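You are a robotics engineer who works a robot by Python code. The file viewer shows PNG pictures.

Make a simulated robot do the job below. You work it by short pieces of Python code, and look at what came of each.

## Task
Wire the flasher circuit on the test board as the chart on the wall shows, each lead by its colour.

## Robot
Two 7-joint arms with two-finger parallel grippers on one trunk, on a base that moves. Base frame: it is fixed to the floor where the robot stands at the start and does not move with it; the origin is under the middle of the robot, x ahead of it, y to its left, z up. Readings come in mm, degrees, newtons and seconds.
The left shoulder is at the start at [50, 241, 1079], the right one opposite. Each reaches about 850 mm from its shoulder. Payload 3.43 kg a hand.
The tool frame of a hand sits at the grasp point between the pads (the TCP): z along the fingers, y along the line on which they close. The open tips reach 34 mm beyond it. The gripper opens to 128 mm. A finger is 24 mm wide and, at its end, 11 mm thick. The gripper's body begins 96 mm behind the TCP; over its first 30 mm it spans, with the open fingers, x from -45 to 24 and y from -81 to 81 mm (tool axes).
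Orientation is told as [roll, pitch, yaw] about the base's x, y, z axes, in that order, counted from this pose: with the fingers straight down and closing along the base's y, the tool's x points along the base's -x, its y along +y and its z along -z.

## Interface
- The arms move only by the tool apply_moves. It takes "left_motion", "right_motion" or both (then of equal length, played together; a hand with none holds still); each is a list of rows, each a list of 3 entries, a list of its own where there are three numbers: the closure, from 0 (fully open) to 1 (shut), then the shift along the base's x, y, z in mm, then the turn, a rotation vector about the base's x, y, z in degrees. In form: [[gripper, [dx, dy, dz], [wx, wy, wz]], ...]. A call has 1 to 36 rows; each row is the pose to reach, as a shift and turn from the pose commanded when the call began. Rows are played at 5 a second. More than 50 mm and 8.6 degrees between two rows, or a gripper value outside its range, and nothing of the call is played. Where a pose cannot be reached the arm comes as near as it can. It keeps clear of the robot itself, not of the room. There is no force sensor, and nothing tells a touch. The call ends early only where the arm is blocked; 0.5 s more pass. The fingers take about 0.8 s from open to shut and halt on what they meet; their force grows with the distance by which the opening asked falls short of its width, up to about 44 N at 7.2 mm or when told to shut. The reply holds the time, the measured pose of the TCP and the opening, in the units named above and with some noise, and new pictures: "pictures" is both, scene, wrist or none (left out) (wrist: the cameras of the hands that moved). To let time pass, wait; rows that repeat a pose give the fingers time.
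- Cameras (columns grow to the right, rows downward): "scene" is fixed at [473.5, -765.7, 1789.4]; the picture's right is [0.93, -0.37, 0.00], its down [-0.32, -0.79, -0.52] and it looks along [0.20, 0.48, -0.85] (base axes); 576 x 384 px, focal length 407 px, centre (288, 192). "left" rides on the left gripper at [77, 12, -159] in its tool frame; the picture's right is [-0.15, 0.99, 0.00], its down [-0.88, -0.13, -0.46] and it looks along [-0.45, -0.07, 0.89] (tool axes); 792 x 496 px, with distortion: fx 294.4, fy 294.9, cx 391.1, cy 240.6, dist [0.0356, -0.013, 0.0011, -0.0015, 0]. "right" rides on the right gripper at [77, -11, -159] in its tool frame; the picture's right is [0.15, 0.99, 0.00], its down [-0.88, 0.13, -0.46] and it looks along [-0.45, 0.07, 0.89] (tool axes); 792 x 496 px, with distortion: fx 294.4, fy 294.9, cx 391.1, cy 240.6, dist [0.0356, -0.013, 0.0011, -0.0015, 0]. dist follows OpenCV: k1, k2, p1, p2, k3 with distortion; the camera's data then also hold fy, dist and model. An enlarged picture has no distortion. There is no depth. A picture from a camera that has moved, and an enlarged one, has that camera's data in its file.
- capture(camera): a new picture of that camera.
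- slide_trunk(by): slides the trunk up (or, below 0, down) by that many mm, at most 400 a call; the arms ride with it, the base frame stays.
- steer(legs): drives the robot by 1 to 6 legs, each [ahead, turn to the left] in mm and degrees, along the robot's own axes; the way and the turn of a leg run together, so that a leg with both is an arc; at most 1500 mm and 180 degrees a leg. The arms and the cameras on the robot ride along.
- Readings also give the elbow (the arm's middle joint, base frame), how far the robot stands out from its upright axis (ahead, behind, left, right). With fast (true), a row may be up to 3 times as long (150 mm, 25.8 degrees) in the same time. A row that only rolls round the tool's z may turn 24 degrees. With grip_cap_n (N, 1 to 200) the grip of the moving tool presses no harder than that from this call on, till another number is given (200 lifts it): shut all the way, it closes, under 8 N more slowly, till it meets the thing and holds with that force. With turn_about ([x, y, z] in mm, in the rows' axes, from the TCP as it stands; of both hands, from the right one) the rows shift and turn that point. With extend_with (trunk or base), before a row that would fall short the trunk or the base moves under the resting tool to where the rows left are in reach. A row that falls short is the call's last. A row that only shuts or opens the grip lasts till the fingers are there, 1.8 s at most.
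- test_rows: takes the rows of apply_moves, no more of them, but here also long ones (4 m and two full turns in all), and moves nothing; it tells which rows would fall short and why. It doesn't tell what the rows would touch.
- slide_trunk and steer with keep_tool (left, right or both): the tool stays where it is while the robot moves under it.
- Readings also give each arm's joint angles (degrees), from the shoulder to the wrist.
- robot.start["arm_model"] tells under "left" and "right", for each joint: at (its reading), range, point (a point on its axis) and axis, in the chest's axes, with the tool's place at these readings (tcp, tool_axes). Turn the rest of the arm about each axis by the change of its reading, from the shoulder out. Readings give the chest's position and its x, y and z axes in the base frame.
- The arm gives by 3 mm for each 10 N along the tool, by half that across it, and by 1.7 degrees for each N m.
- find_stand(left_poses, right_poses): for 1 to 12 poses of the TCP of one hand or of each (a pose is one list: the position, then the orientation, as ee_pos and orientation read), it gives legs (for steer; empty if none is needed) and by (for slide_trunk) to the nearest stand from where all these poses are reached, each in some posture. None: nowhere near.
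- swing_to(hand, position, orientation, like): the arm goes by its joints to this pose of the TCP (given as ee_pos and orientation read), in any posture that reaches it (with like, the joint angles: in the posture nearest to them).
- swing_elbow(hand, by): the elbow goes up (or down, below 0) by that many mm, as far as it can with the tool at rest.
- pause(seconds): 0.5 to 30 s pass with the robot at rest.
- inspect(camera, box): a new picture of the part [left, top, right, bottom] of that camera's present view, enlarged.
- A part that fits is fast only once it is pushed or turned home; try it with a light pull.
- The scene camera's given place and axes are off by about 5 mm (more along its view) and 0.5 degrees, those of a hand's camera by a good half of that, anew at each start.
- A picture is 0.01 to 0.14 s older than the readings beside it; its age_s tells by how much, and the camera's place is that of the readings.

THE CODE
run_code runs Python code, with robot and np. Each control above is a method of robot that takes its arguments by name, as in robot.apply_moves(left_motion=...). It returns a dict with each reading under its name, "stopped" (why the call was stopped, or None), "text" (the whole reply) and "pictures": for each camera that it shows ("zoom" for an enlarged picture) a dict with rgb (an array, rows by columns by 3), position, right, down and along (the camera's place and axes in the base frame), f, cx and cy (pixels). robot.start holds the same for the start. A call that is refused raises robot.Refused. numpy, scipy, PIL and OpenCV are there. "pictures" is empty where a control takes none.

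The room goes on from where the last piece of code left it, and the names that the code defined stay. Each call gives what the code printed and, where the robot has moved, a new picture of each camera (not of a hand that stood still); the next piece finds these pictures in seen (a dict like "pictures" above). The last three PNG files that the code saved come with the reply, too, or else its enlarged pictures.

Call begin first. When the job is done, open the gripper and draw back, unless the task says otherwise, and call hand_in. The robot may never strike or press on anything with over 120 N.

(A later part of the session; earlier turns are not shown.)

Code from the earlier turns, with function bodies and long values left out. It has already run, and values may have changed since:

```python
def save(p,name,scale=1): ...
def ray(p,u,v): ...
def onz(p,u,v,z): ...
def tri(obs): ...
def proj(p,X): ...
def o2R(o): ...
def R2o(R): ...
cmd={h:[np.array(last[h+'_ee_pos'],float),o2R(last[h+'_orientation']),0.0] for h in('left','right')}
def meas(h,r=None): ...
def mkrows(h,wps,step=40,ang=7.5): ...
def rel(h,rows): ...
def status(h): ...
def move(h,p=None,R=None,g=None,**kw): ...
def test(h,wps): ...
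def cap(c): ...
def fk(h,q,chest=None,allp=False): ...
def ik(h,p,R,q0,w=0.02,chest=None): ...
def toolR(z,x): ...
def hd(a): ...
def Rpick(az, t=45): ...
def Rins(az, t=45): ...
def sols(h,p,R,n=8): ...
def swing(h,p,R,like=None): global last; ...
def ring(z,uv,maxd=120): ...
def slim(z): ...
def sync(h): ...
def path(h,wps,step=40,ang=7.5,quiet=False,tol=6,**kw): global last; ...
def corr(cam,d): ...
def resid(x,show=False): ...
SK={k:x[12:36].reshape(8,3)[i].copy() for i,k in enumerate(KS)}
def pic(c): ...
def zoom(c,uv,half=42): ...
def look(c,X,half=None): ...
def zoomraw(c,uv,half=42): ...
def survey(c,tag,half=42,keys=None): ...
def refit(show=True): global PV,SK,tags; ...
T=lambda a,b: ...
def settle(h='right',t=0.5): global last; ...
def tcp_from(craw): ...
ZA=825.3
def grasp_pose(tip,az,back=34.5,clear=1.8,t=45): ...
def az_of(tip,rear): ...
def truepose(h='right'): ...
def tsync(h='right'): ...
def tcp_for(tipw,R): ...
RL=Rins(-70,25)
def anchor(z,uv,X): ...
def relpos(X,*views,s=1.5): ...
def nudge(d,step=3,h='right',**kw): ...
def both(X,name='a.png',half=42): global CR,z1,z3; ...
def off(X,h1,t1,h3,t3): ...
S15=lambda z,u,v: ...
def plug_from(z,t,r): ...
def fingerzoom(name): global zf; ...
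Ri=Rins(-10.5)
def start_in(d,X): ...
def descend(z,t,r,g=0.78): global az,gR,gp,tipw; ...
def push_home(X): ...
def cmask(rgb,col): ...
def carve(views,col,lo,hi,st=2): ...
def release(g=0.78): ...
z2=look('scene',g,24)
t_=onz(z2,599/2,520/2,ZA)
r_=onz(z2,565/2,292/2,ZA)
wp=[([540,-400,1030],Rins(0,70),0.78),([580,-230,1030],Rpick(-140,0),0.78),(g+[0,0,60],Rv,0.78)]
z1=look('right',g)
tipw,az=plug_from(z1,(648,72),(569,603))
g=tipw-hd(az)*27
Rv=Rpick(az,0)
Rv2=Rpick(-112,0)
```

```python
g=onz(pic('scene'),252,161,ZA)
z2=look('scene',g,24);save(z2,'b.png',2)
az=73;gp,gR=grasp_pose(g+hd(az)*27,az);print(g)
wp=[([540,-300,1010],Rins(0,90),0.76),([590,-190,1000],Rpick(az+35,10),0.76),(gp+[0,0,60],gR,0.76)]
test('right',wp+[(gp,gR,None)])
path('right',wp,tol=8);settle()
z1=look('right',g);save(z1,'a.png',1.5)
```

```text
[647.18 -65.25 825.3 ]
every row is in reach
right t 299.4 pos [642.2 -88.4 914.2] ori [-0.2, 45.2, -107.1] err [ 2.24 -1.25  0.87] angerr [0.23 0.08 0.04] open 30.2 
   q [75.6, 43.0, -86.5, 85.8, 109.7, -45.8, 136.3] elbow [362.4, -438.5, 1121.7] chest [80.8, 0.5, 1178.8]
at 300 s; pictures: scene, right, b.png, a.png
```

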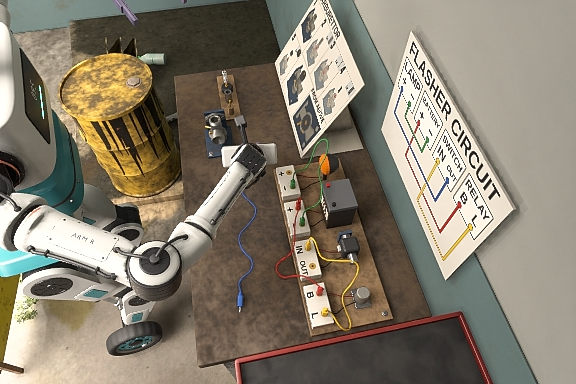

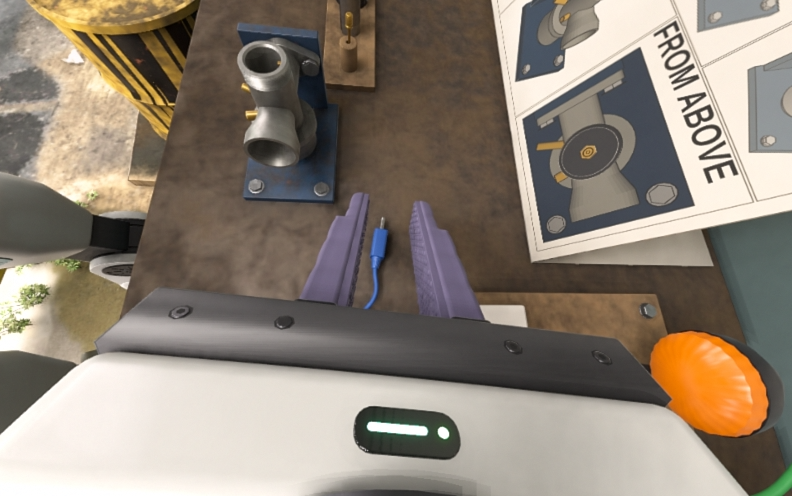

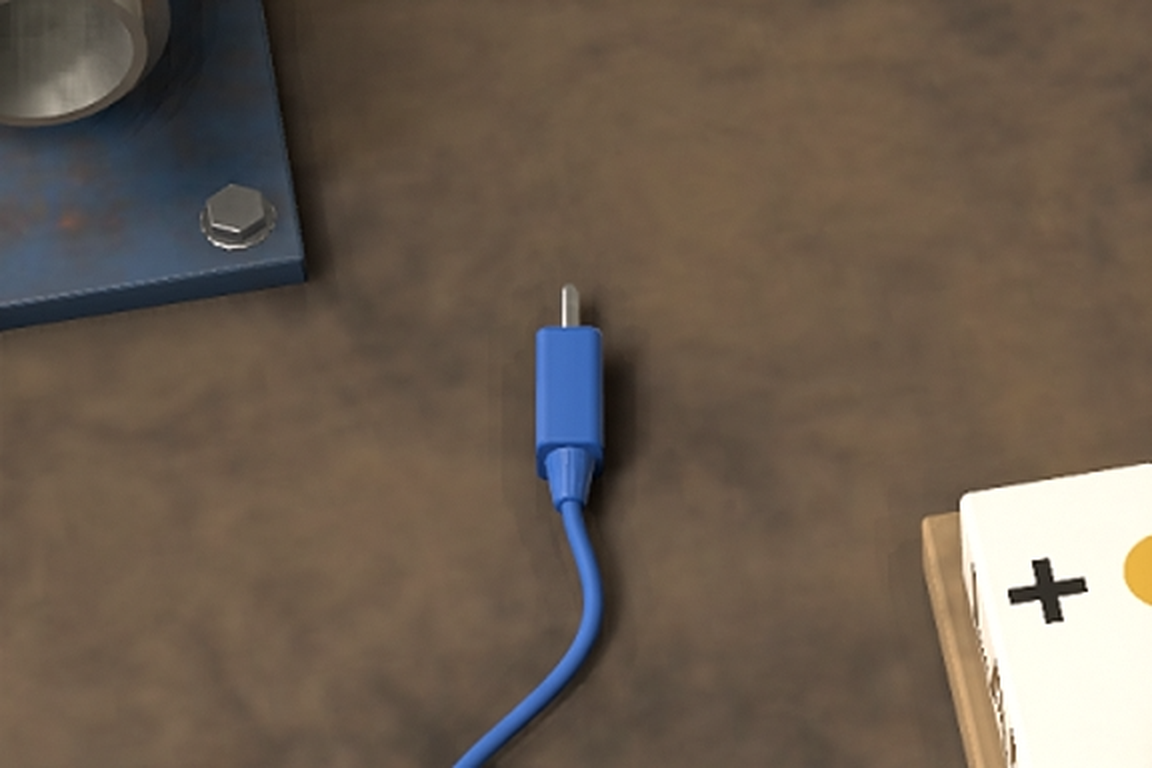

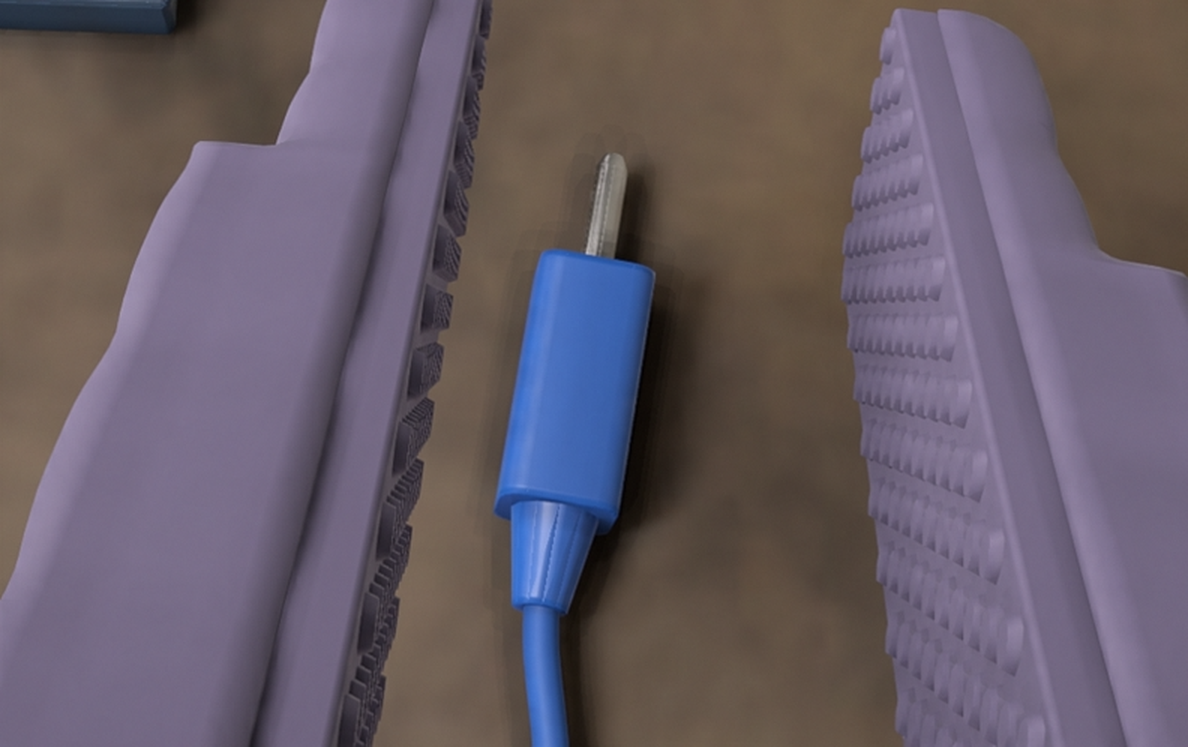

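```python
descend(z1,(615,153),(541,603))
```

```text
tip [654.33 -41.48 825.3 ] len 49.35168973673932 az 70.73705053742444
[ 2.11 -0.48  0.08] [ 1.59 -0.52  0.53]
right t 302.9 pos [636.7 -89.  852.6] ori [-0.2, 45.2, -109.3] err [ 0.95 -0.94  0.6 ] angerr [0.24 0.07 0.1 ] open 28.2 
   q [69.9, 42.1, -89.4, 84.3, 107.5, -38.2, 134.9] elbow [360.6, -433.8, 1097.9] chest [79.6, 0.7, 1181.5]
[-1.05 -1.62  0.06]
at 303 s; pictures: scene, right, a.png
```

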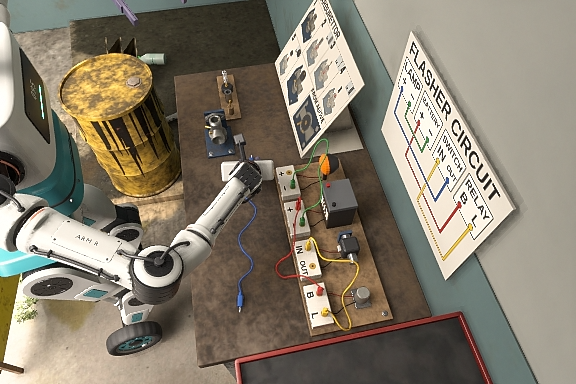

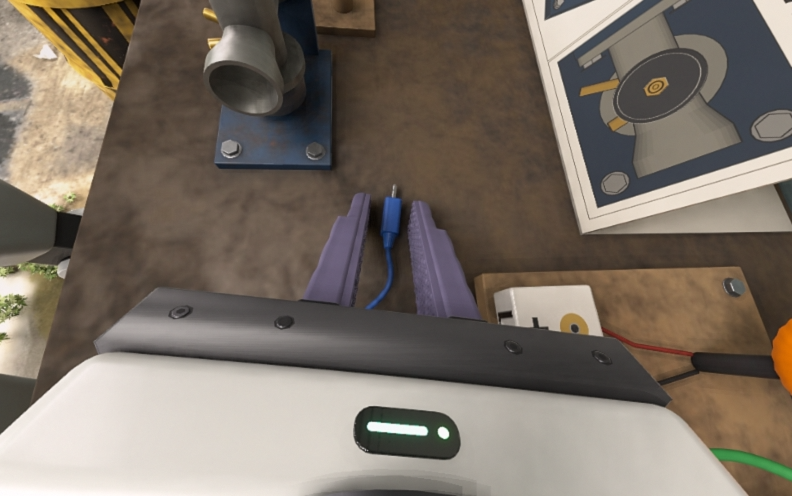

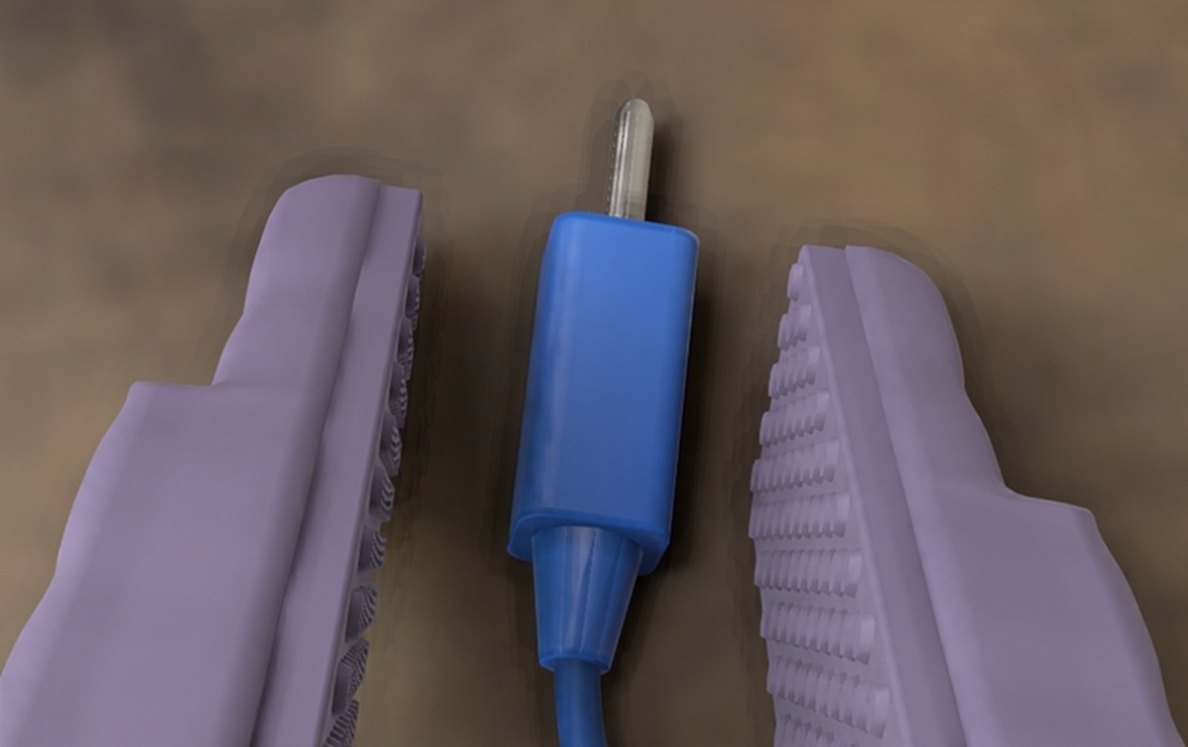

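```python
nudge(-hd(az)*0.8+cmd['right'][1][:,1]*1.0,quiet=True)
move('right',g=1.0);settle();fingerzoom('c.png');gp=cmd['right'][0].copy()
X=SK['Lp']
wp=[(gp+[-5,-5,55],gR,1),([620,-110,960],Rins(-55,85),1),(tcp_for(X+[-60,12,50],Ri),Ri,1)]
test('right',wp+[(tcp_for(X+[0,0,-20],Ri),Ri,1)])
path('right',wp,step=25,ang=6,tol=8)
path('right',[(tcp_for(X+[-30,6,20],Ri),Ri,1),(tcp_for(X+[0,0,12],Ri),Ri,1)],step=12,tol=8);settle()
move('left',[600,110,1090],RL,tol=12);settle('left')
both(X)
save(zoom('scene',(265,230),100),'b.png',2)
```

```text
right t 305.1 pos [637.5 -90.1 852.9] ori [-0.2, 45.2, -109.4] err [ 1.07 -0.96  0.9 ] angerr [0.24 0.07 0.  ] open 10.2 
   q [69.9, 42.2, -89.3, 84.2, 107.7, -38.4, 134.6] elbow [357.5, -436.1, 1096.7] chest [79.6, 0.7, 1181.5]
every row is in reach
right t 311.3 pos [ 636.5 -152.2  960.3] ori [-0.1, -44.7, -10.1] err [-0.23 -2.95  0.93] angerr [-0.02  0.31  0.33] open 10.2 
   q [105.1, 31.4, -117.9, 113.4, 47.0, -72.7, 105.6] elbow [396.5, -386.7, 1245.5] chest [80.6, 0.0, 1182.2]
right t 313.2 pos [ 698.7 -160.8  921.3] ori [-0.1, -44.7, -10.2] err [ 1.97  0.45 -0.07] angerr [-0.02  0.31  0.23] open 10.2 
   q [100.0, 28.3, -119.7, 98.7, 45.3, -63.4, 100.6] elbow [408.2, -372.8, 1218.3] chest [80.5, 0.4, 1179.0]
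left t 315.4 pos [ 600.9  108.6 1090.8] ori [-0.8, -65.0, -69.5] err [ 0.9 -1.4  0.8] angerr [-0.12  0.32 -0.23] open 127.8 
   q [105.4, 59.8, -107.6, 104.5, -32.7, 32.3, 122.0] elbow [303.7, 498.6, 1219.7] chest [80.5, 0.5, 1178.8]
at 316 s; pictures: scene, right, left, c.png, a.png, b.png
```

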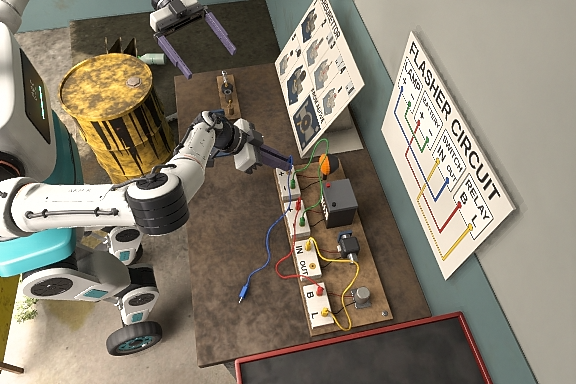

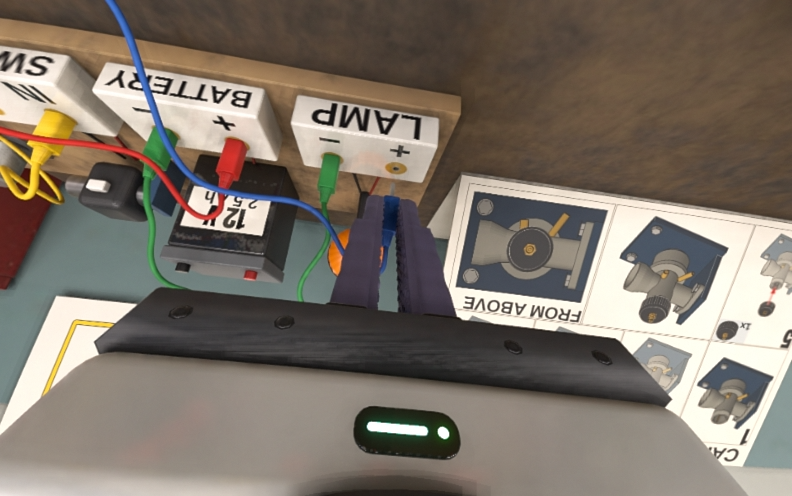

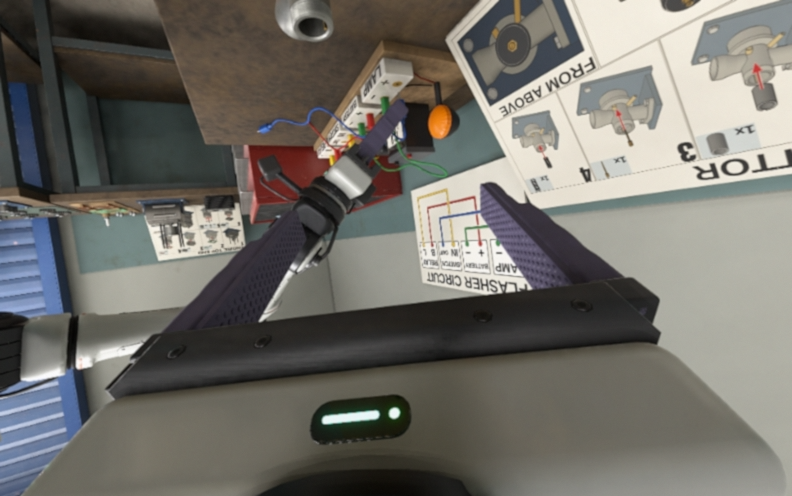

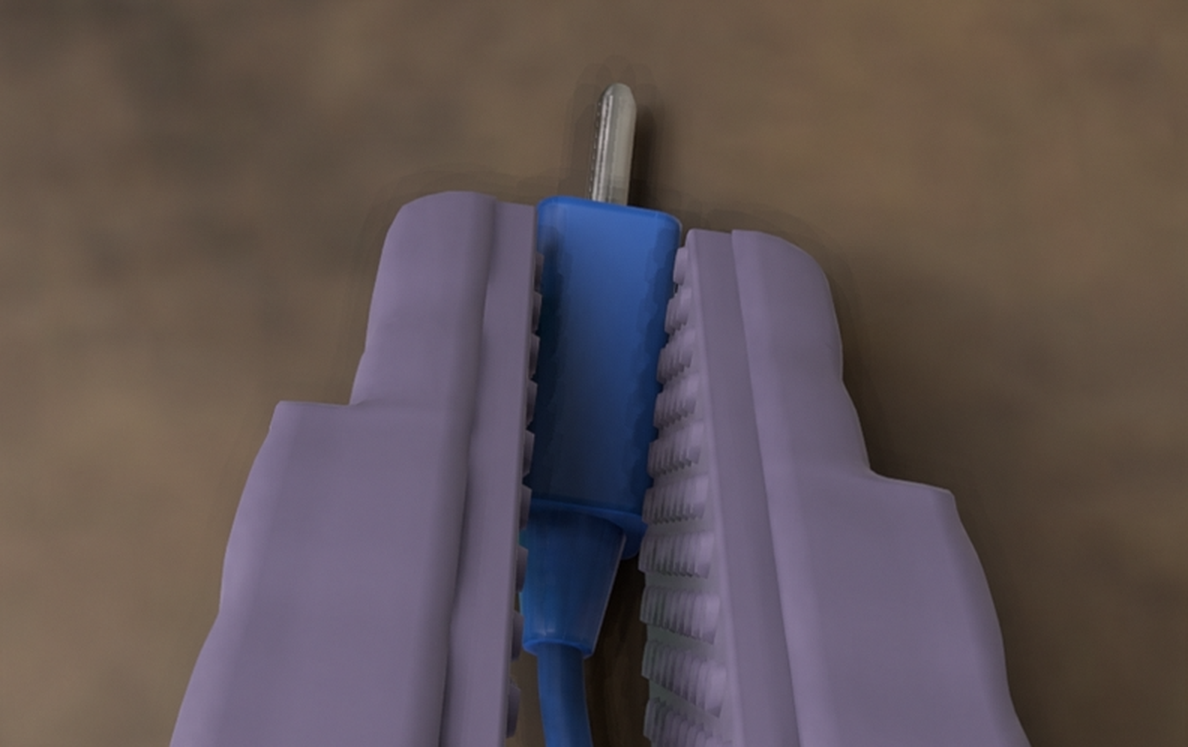

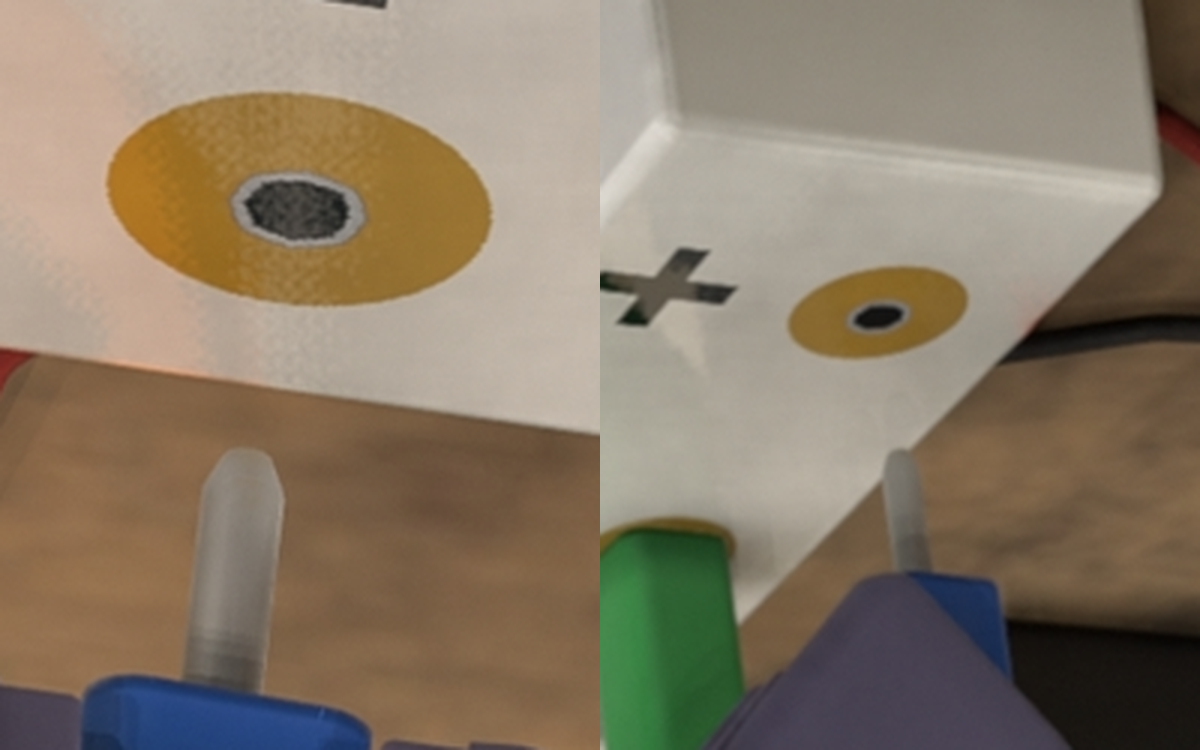

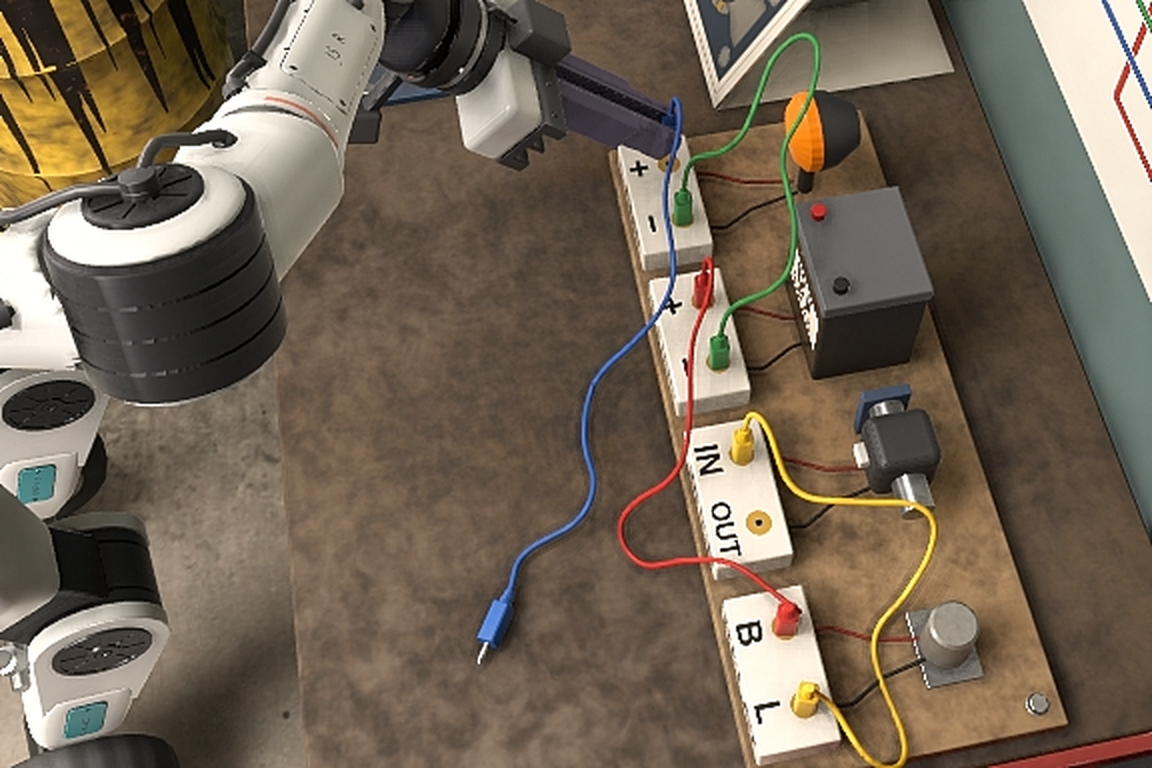

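```python
d,e=off(X,(299,209),(246,455),(878,317),(899,452));print(d,e)
nudge([-d[0],-d[1],3-d[2]]);both(X)
```

```text
[ 0.83 -1.14 11.48] [0.02 0.02]
right t 316.9 pos [ 697.4 -161.6  913.3] ori [-0.1, -44.7, -10.3] err [ 1.49 -1.5   0.41] angerr [-0.02  0.31  0.13] open 10.2 
   q [98.9, 28.1, -119.9, 98.3, 44.3, -63.1, 101.2] elbow [409.6, -370.8, 1211.3] chest [80.7, 0.4, 1178.8]
at 317 s; pictures: scene, right, a.png
```

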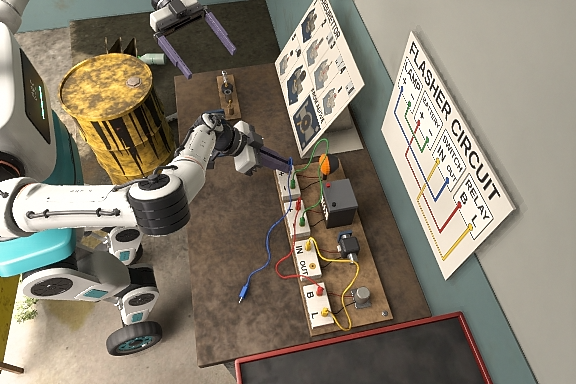

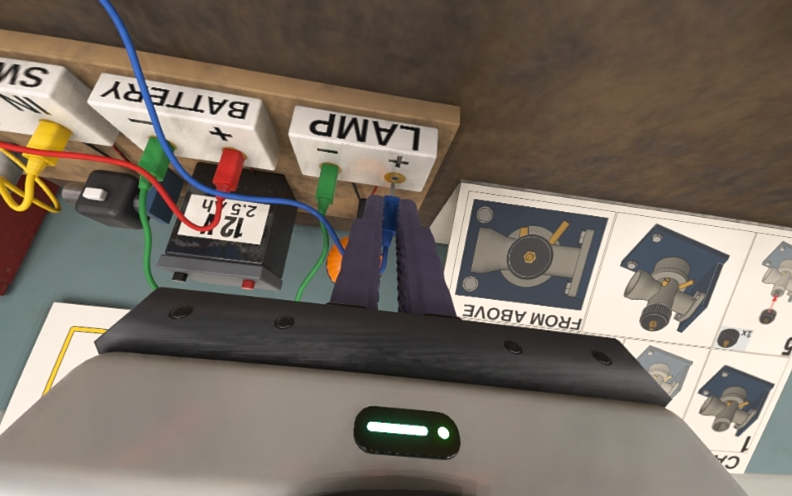

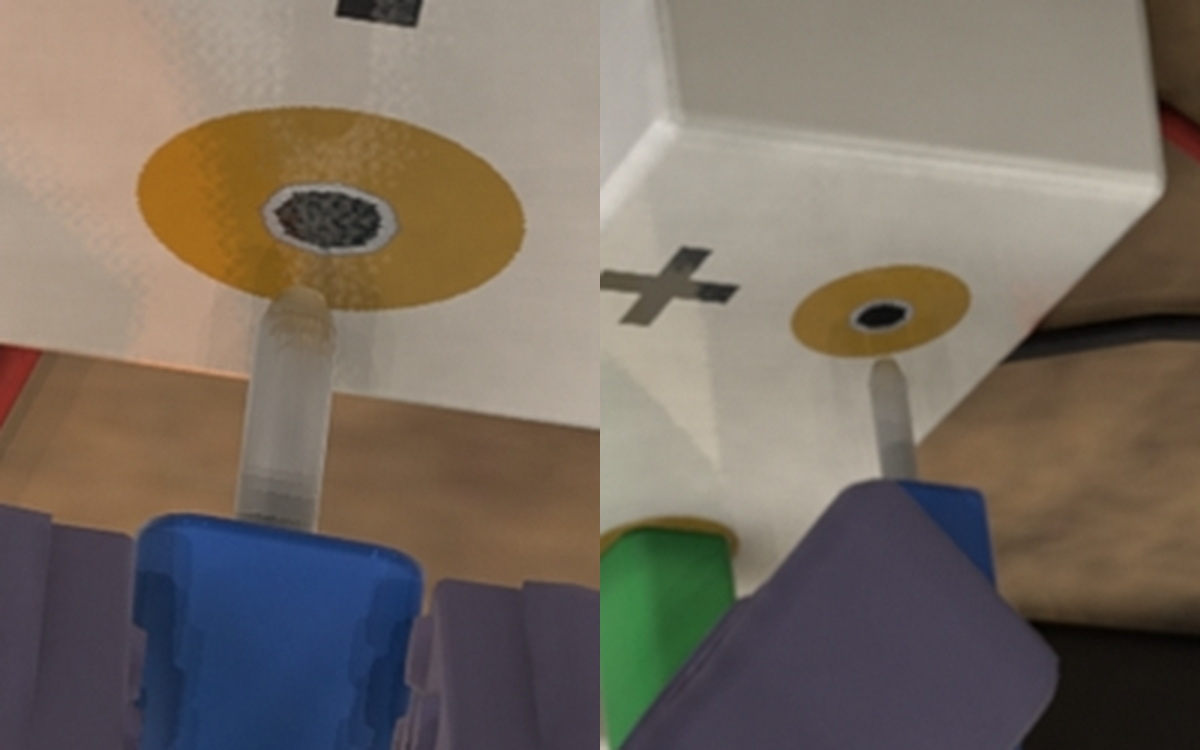

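```python
d,e=off(X,(330,219),(299,294),(881,315),(886,361));print(d,e)
d[:2]*=0.8
z0=start_in(d,X)
```

```text
[ 0.29 -0.99  3.55] [0.05 0.05]
right t 319.8 pos [ 696.5 -160.2  907. ] ori [-0.2, -45.2, -10.3] err [ 0.82 -0.89  3.36] angerr [-0.17 -0.17  0.06] open 10.2 
   q [97.7, 27.8, -120.0, 97.9, 42.6, -63.3, 102.3] elbow [412.9, -372.7, 1208.5] chest [80.5, 0.4, 1178.8]
at 320 s; pictures: scene, right, a.png
```

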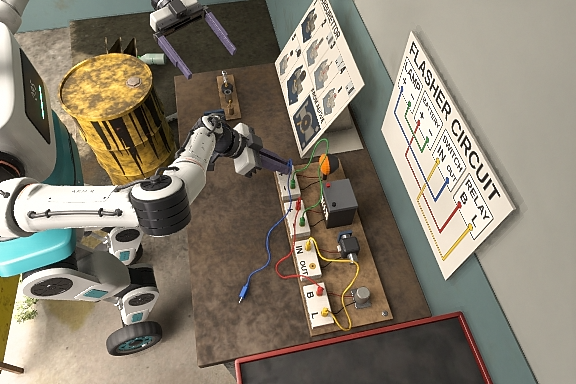

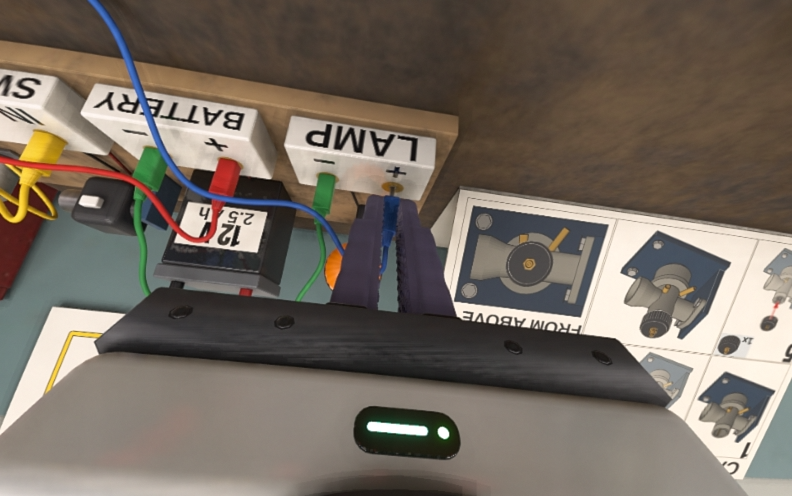

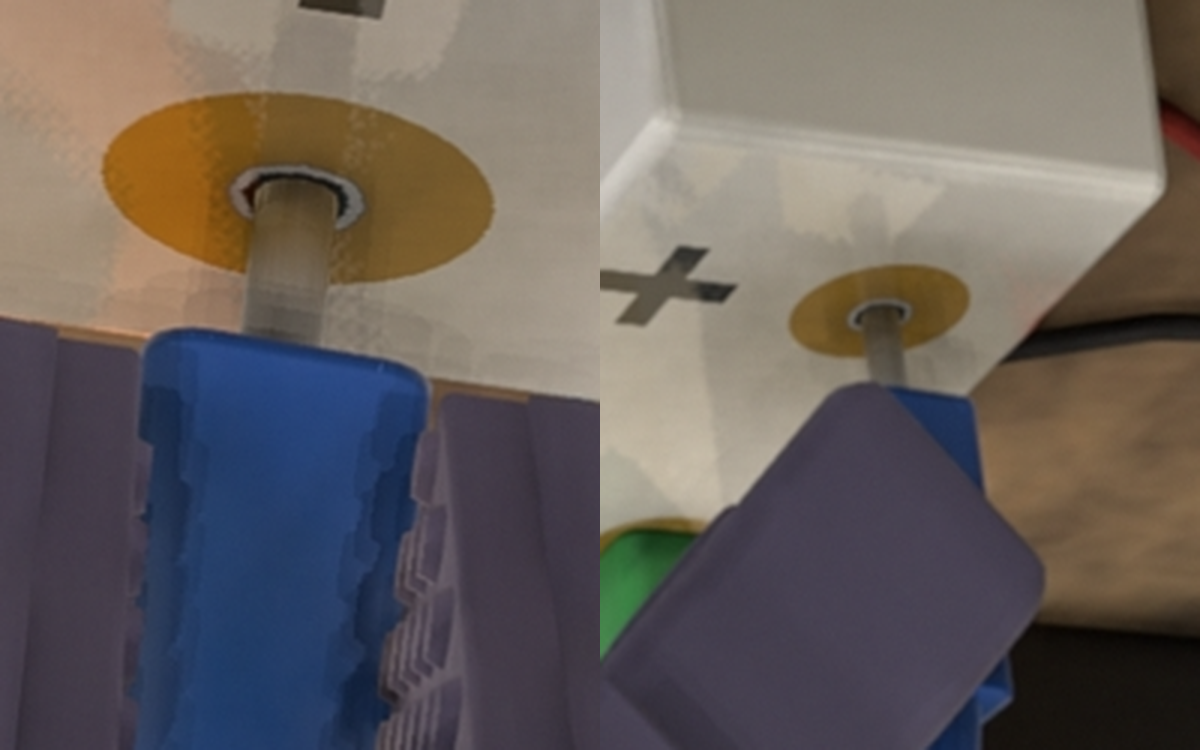

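```python
push_home(X)
```

```text
right t 322.3 pos [ 697.2 -160.2  895.1] ori [-0.2, -45.3, -10.5] err [ 1.52 -0.89  4.96] angerr [-0.19 -0.27 -0.14] open 10.2 
   q [96.7, 27.1, -120.9, 97.2, 41.2, -62.6, 103.7] elbow [412.3, -371.2, 1201.9] chest [80.5, 0.7, 1178.6]
right t 323.6 pos [ 697.1 -160.1  895. ] ori [-0.2, -45.6, -10.4] err [ 1.42 -0.79  7.86] angerr [-0.25 -0.56 -0.04] open 10.2 
   q [96.5, 27.1, -120.9, 97.1, 41.0, -62.8, 103.8] elbow [412.3, -371.2, 1201.9] chest [80.0, 0.7, 1178.7]
right t 325.3 pos [ 697.6 -160.4  895.4] ori [-0.1, -44.9, -10.4] err [ 1.92 -1.09 -1.24] angerr [-0.05  0.11  0.03] open 10.2 
   q [96.8, 27.4, -120.6, 97.2, 41.9, -62.5, 102.9] elbow [413.8, -365.9, 1203.0] chest [81.4, 0.4, 1179.8]
at 326 s; pictures: scene, right, a.png, b.png
```

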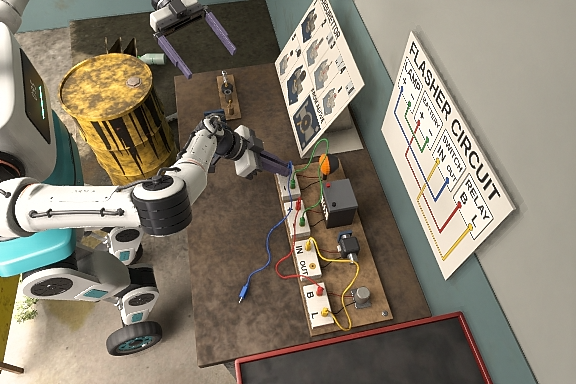

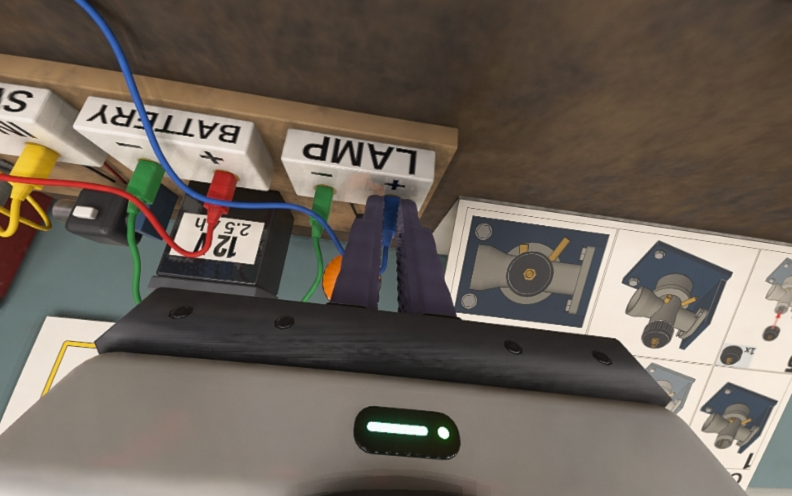

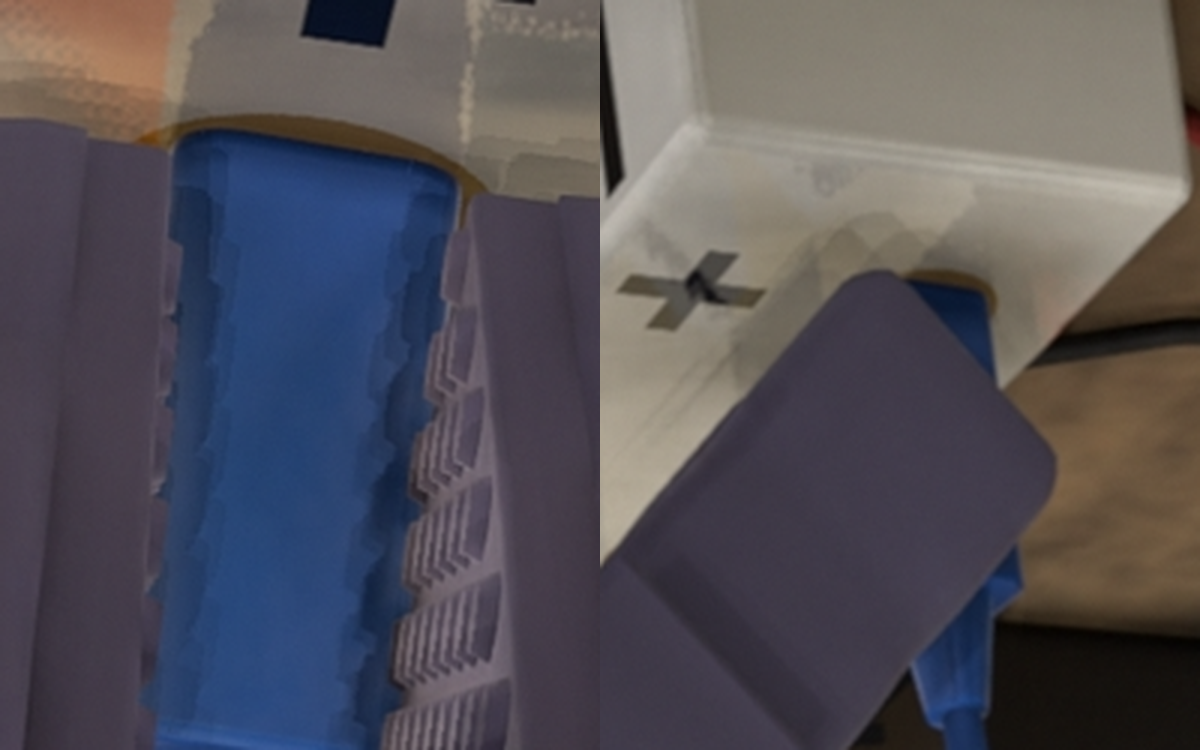

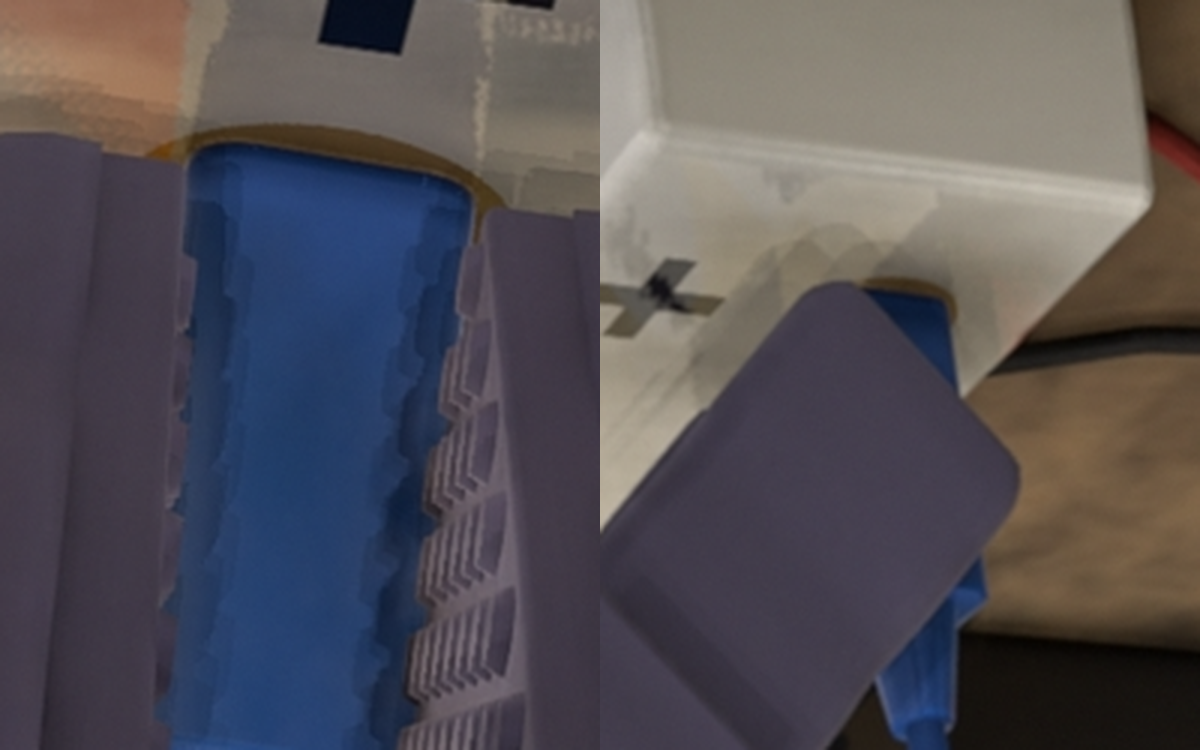

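```python
nudge([0,0,-1.5]);release()
move('right',[560,-230,1020],Rins(-5,70),tol=8);settle()
g=onz(pic('scene'),244,292,ZA)
z2=look('scene',g,24);save(z2,'a.png',2)
```

```text
right t 326.2 pos [ 697.7 -160.4  895.5] ori [-0.2, -44.9, -10.4] err [ 2.02 -1.09  0.36] angerr [-0.12  0.12 -0.04] open 10.2 
   q [96.8, 27.4, -120.5, 97.1, 42.1, -62.5, 102.8] elbow [413.8, -365.9, 1203.0] chest [81.4, 0.4, 1179.9]
right t 329.5 pos [ 649.7 -152.6  944.6] ori [-0.1, -45.0, -10.4] err [ 2.69 -2.31 -0.04] angerr [-0.07  0.01  0.03] open 28.1 
   q [102.7, 30.5, -118.4, 110.4, 45.0, -71.1, 105.5] elbow [401.8, -383.7, 1234.9] chest [80.8, -0.4, 1182.7]
right t 331.3 pos [ 562.1 -231.  1020.8] ori [0.2, -20.0, -5.1] err [ 2.1 -1.   0.8] angerr [ 0.19 -0.02 -0.03] open 28.1 
   q [119.9, 51.6, -113.9, 116.1, 87.9, -74.2, 68.2] elbow [313.6, -475.5, 1275.8] chest [81.0, 0.5, 1181.2]
at 332 s; pictures: scene, right, a.png
```

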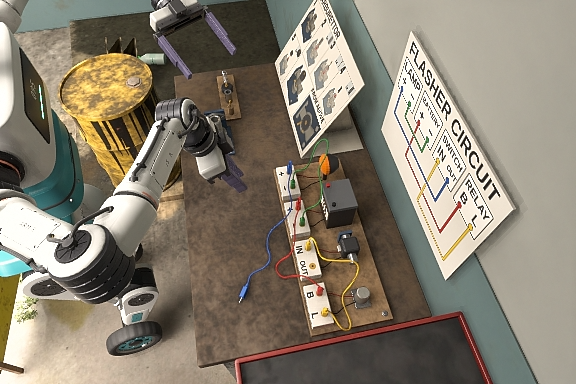

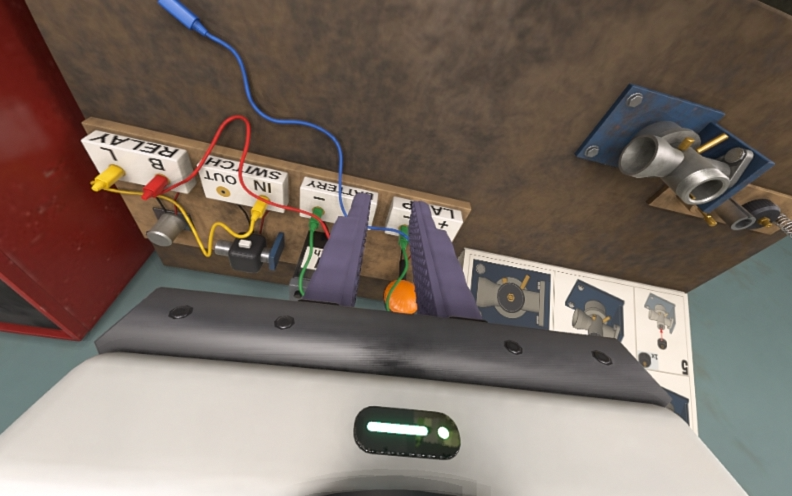

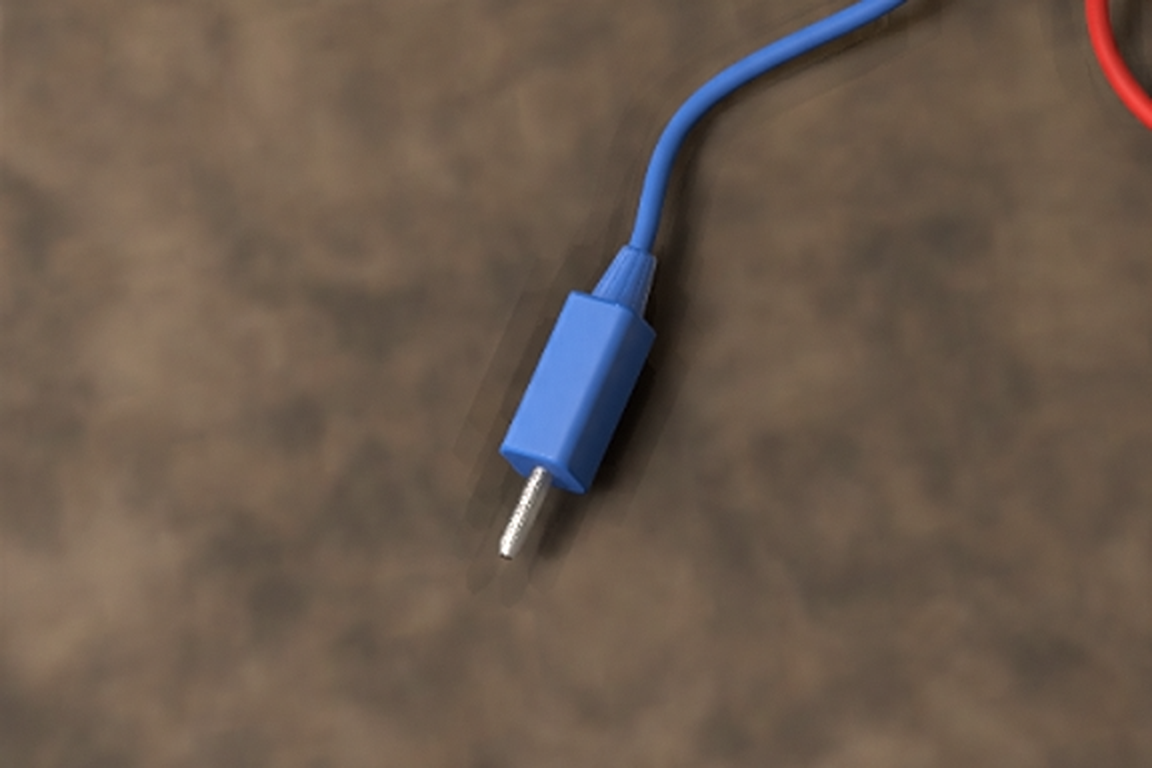

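```python
t_=onz(z2,505/2,555/2,ZA+1);r_=onz(z2,641/2,252/2,ZA+1);az=az_of(t_,r_);print(t_,az,np.linalg.norm(t_-r_))
gp,gR=grasp_pose(t_,az)
wp=[([520,-350,980],Rins(30,90),0.76),(gp+[0,0,50],gR,0.76)]
test('right',wp+[(gp,gR,None)])
path('right',wp,step=30,ang=7,tol=8);settle()
g=t_-hd(az)*25
z1=look('right',g);save(z1,'a.png',1.5)
```

```text
[ 480.84 -449.33  826.3 ] -132.97049593159036 49.93458364616825
every row is in reach
right t 334.9 pos [ 516.1 -414.4  905.3] ori [0.0, 45.3, 47.3] err [ 0.77 -1.35  1.97] angerr [-0.22  0.2   0.27] open 30.5 
   q [100.2, 35.1, -130.0, 73.4, 97.3, -104.3, -15.5] elbow [391.4, -406.8, 1212.9] chest [81.1, -0.7, 1178.9]
at 335 s; pictures: scene, right, a.png
```

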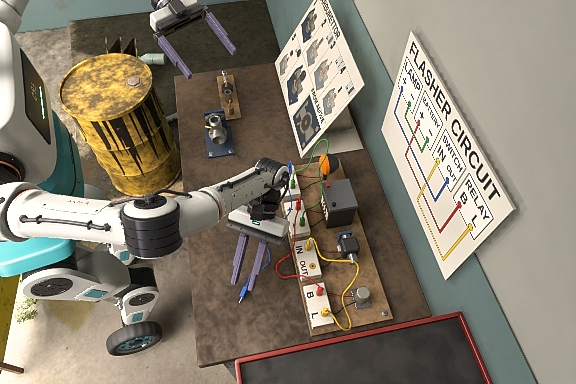

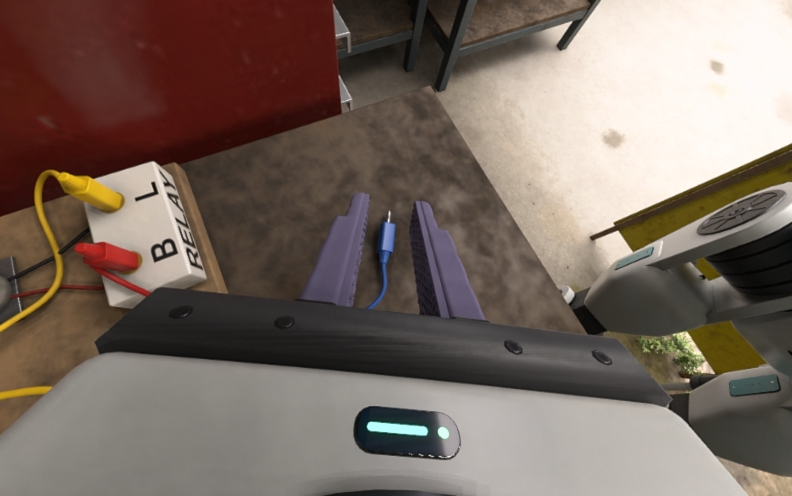

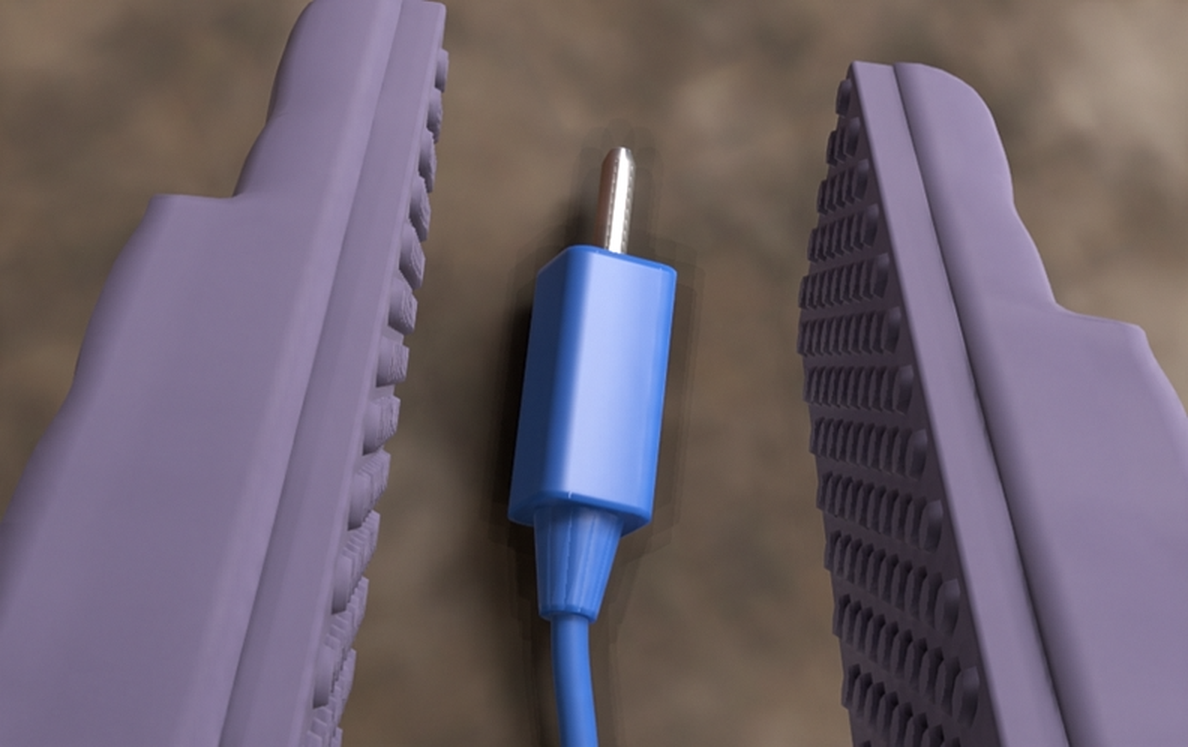

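```python
descend(z1,(622,148),(569,612))
```

```text
tip [ 480.6  -448.89  825.3 ] len 49.610097884628004 az -132.81639129355995
[2.   0.02 1.46] [ 1.18 -0.8   0.82]
right t 338.1 pos [ 516.4 -414.6  852.5] ori [0.2, 45.0, 47.3] err [ 2.59 -2.89  0.8 ] angerr [ 0.1   0.1  -0.03] open 28.3 
   q [93.1, 33.2, -129.3, 68.9, 95.5, -99.9, -15.1] elbow [398.4, -397.9, 1179.1] chest [81.3, -0.6, 1178.9]
[-0.57  0.11 -0.72]
at 339 s; pictures: scene, right, a.png
```

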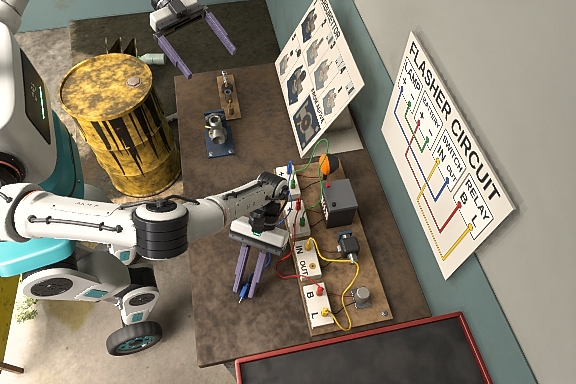

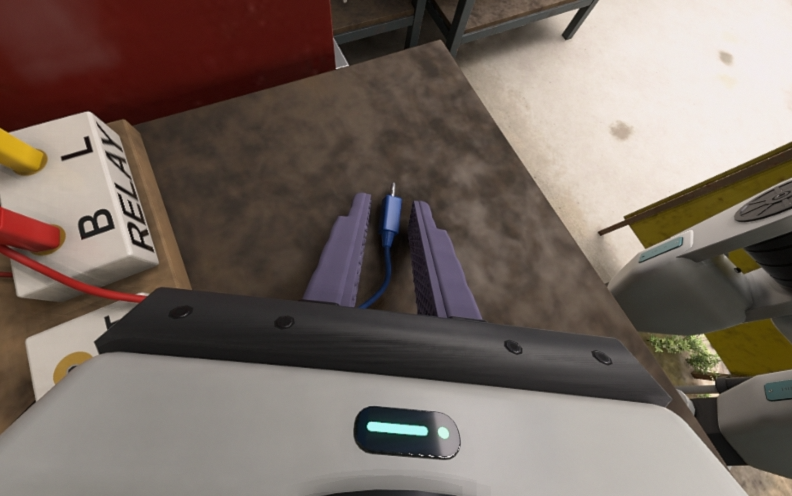

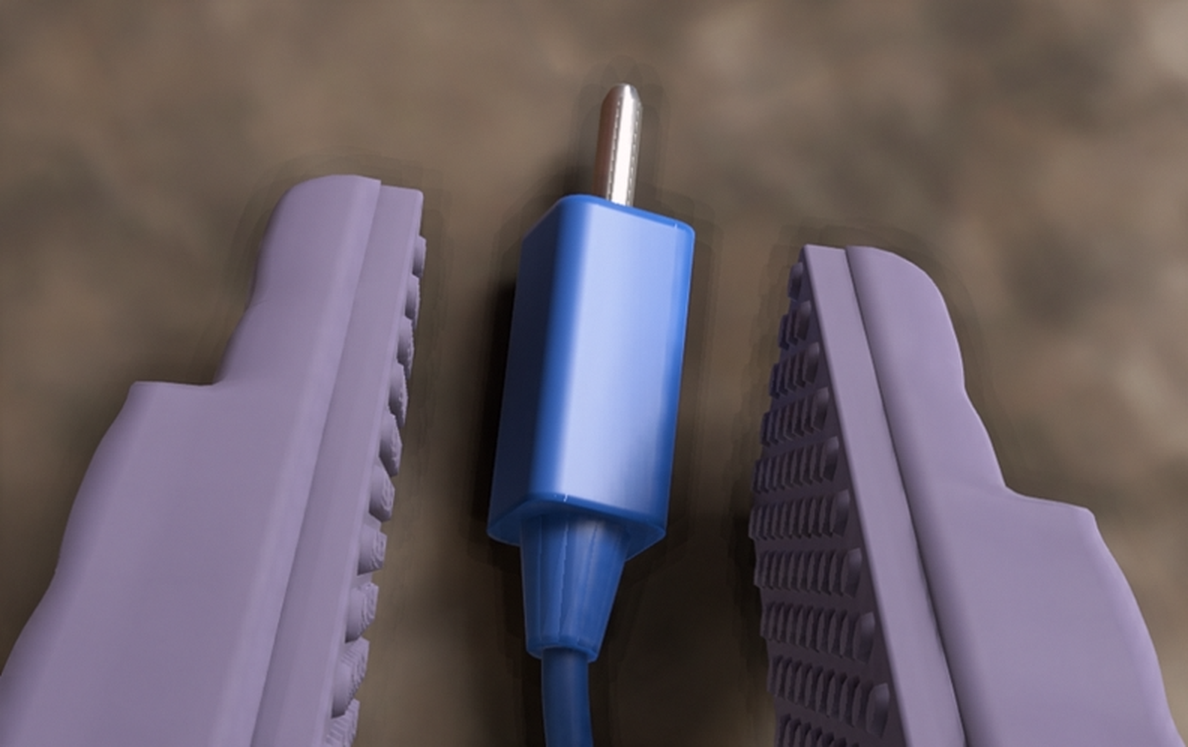

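```python
move('right',g=1.0,tol=8);settle();fingerzoom('a.png');gp=cmd['right'][0].copy()
```

```text
right t 339.4 pos [ 516.1 -414.8  852.8] ori [0.2, 45.0, 47.3] err [ 2.29 -3.09  1.1 ] angerr [ 0.1   0.1  -0.03] open 10.3 
   q [93.1, 33.3, -129.3, 69.1, 95.5, -99.8, -15.1] elbow [399.3, -399.9, 1182.2] chest [81.2, -0.6, 1178.9]
at 340 s; pictures: scene, right, a.png
```

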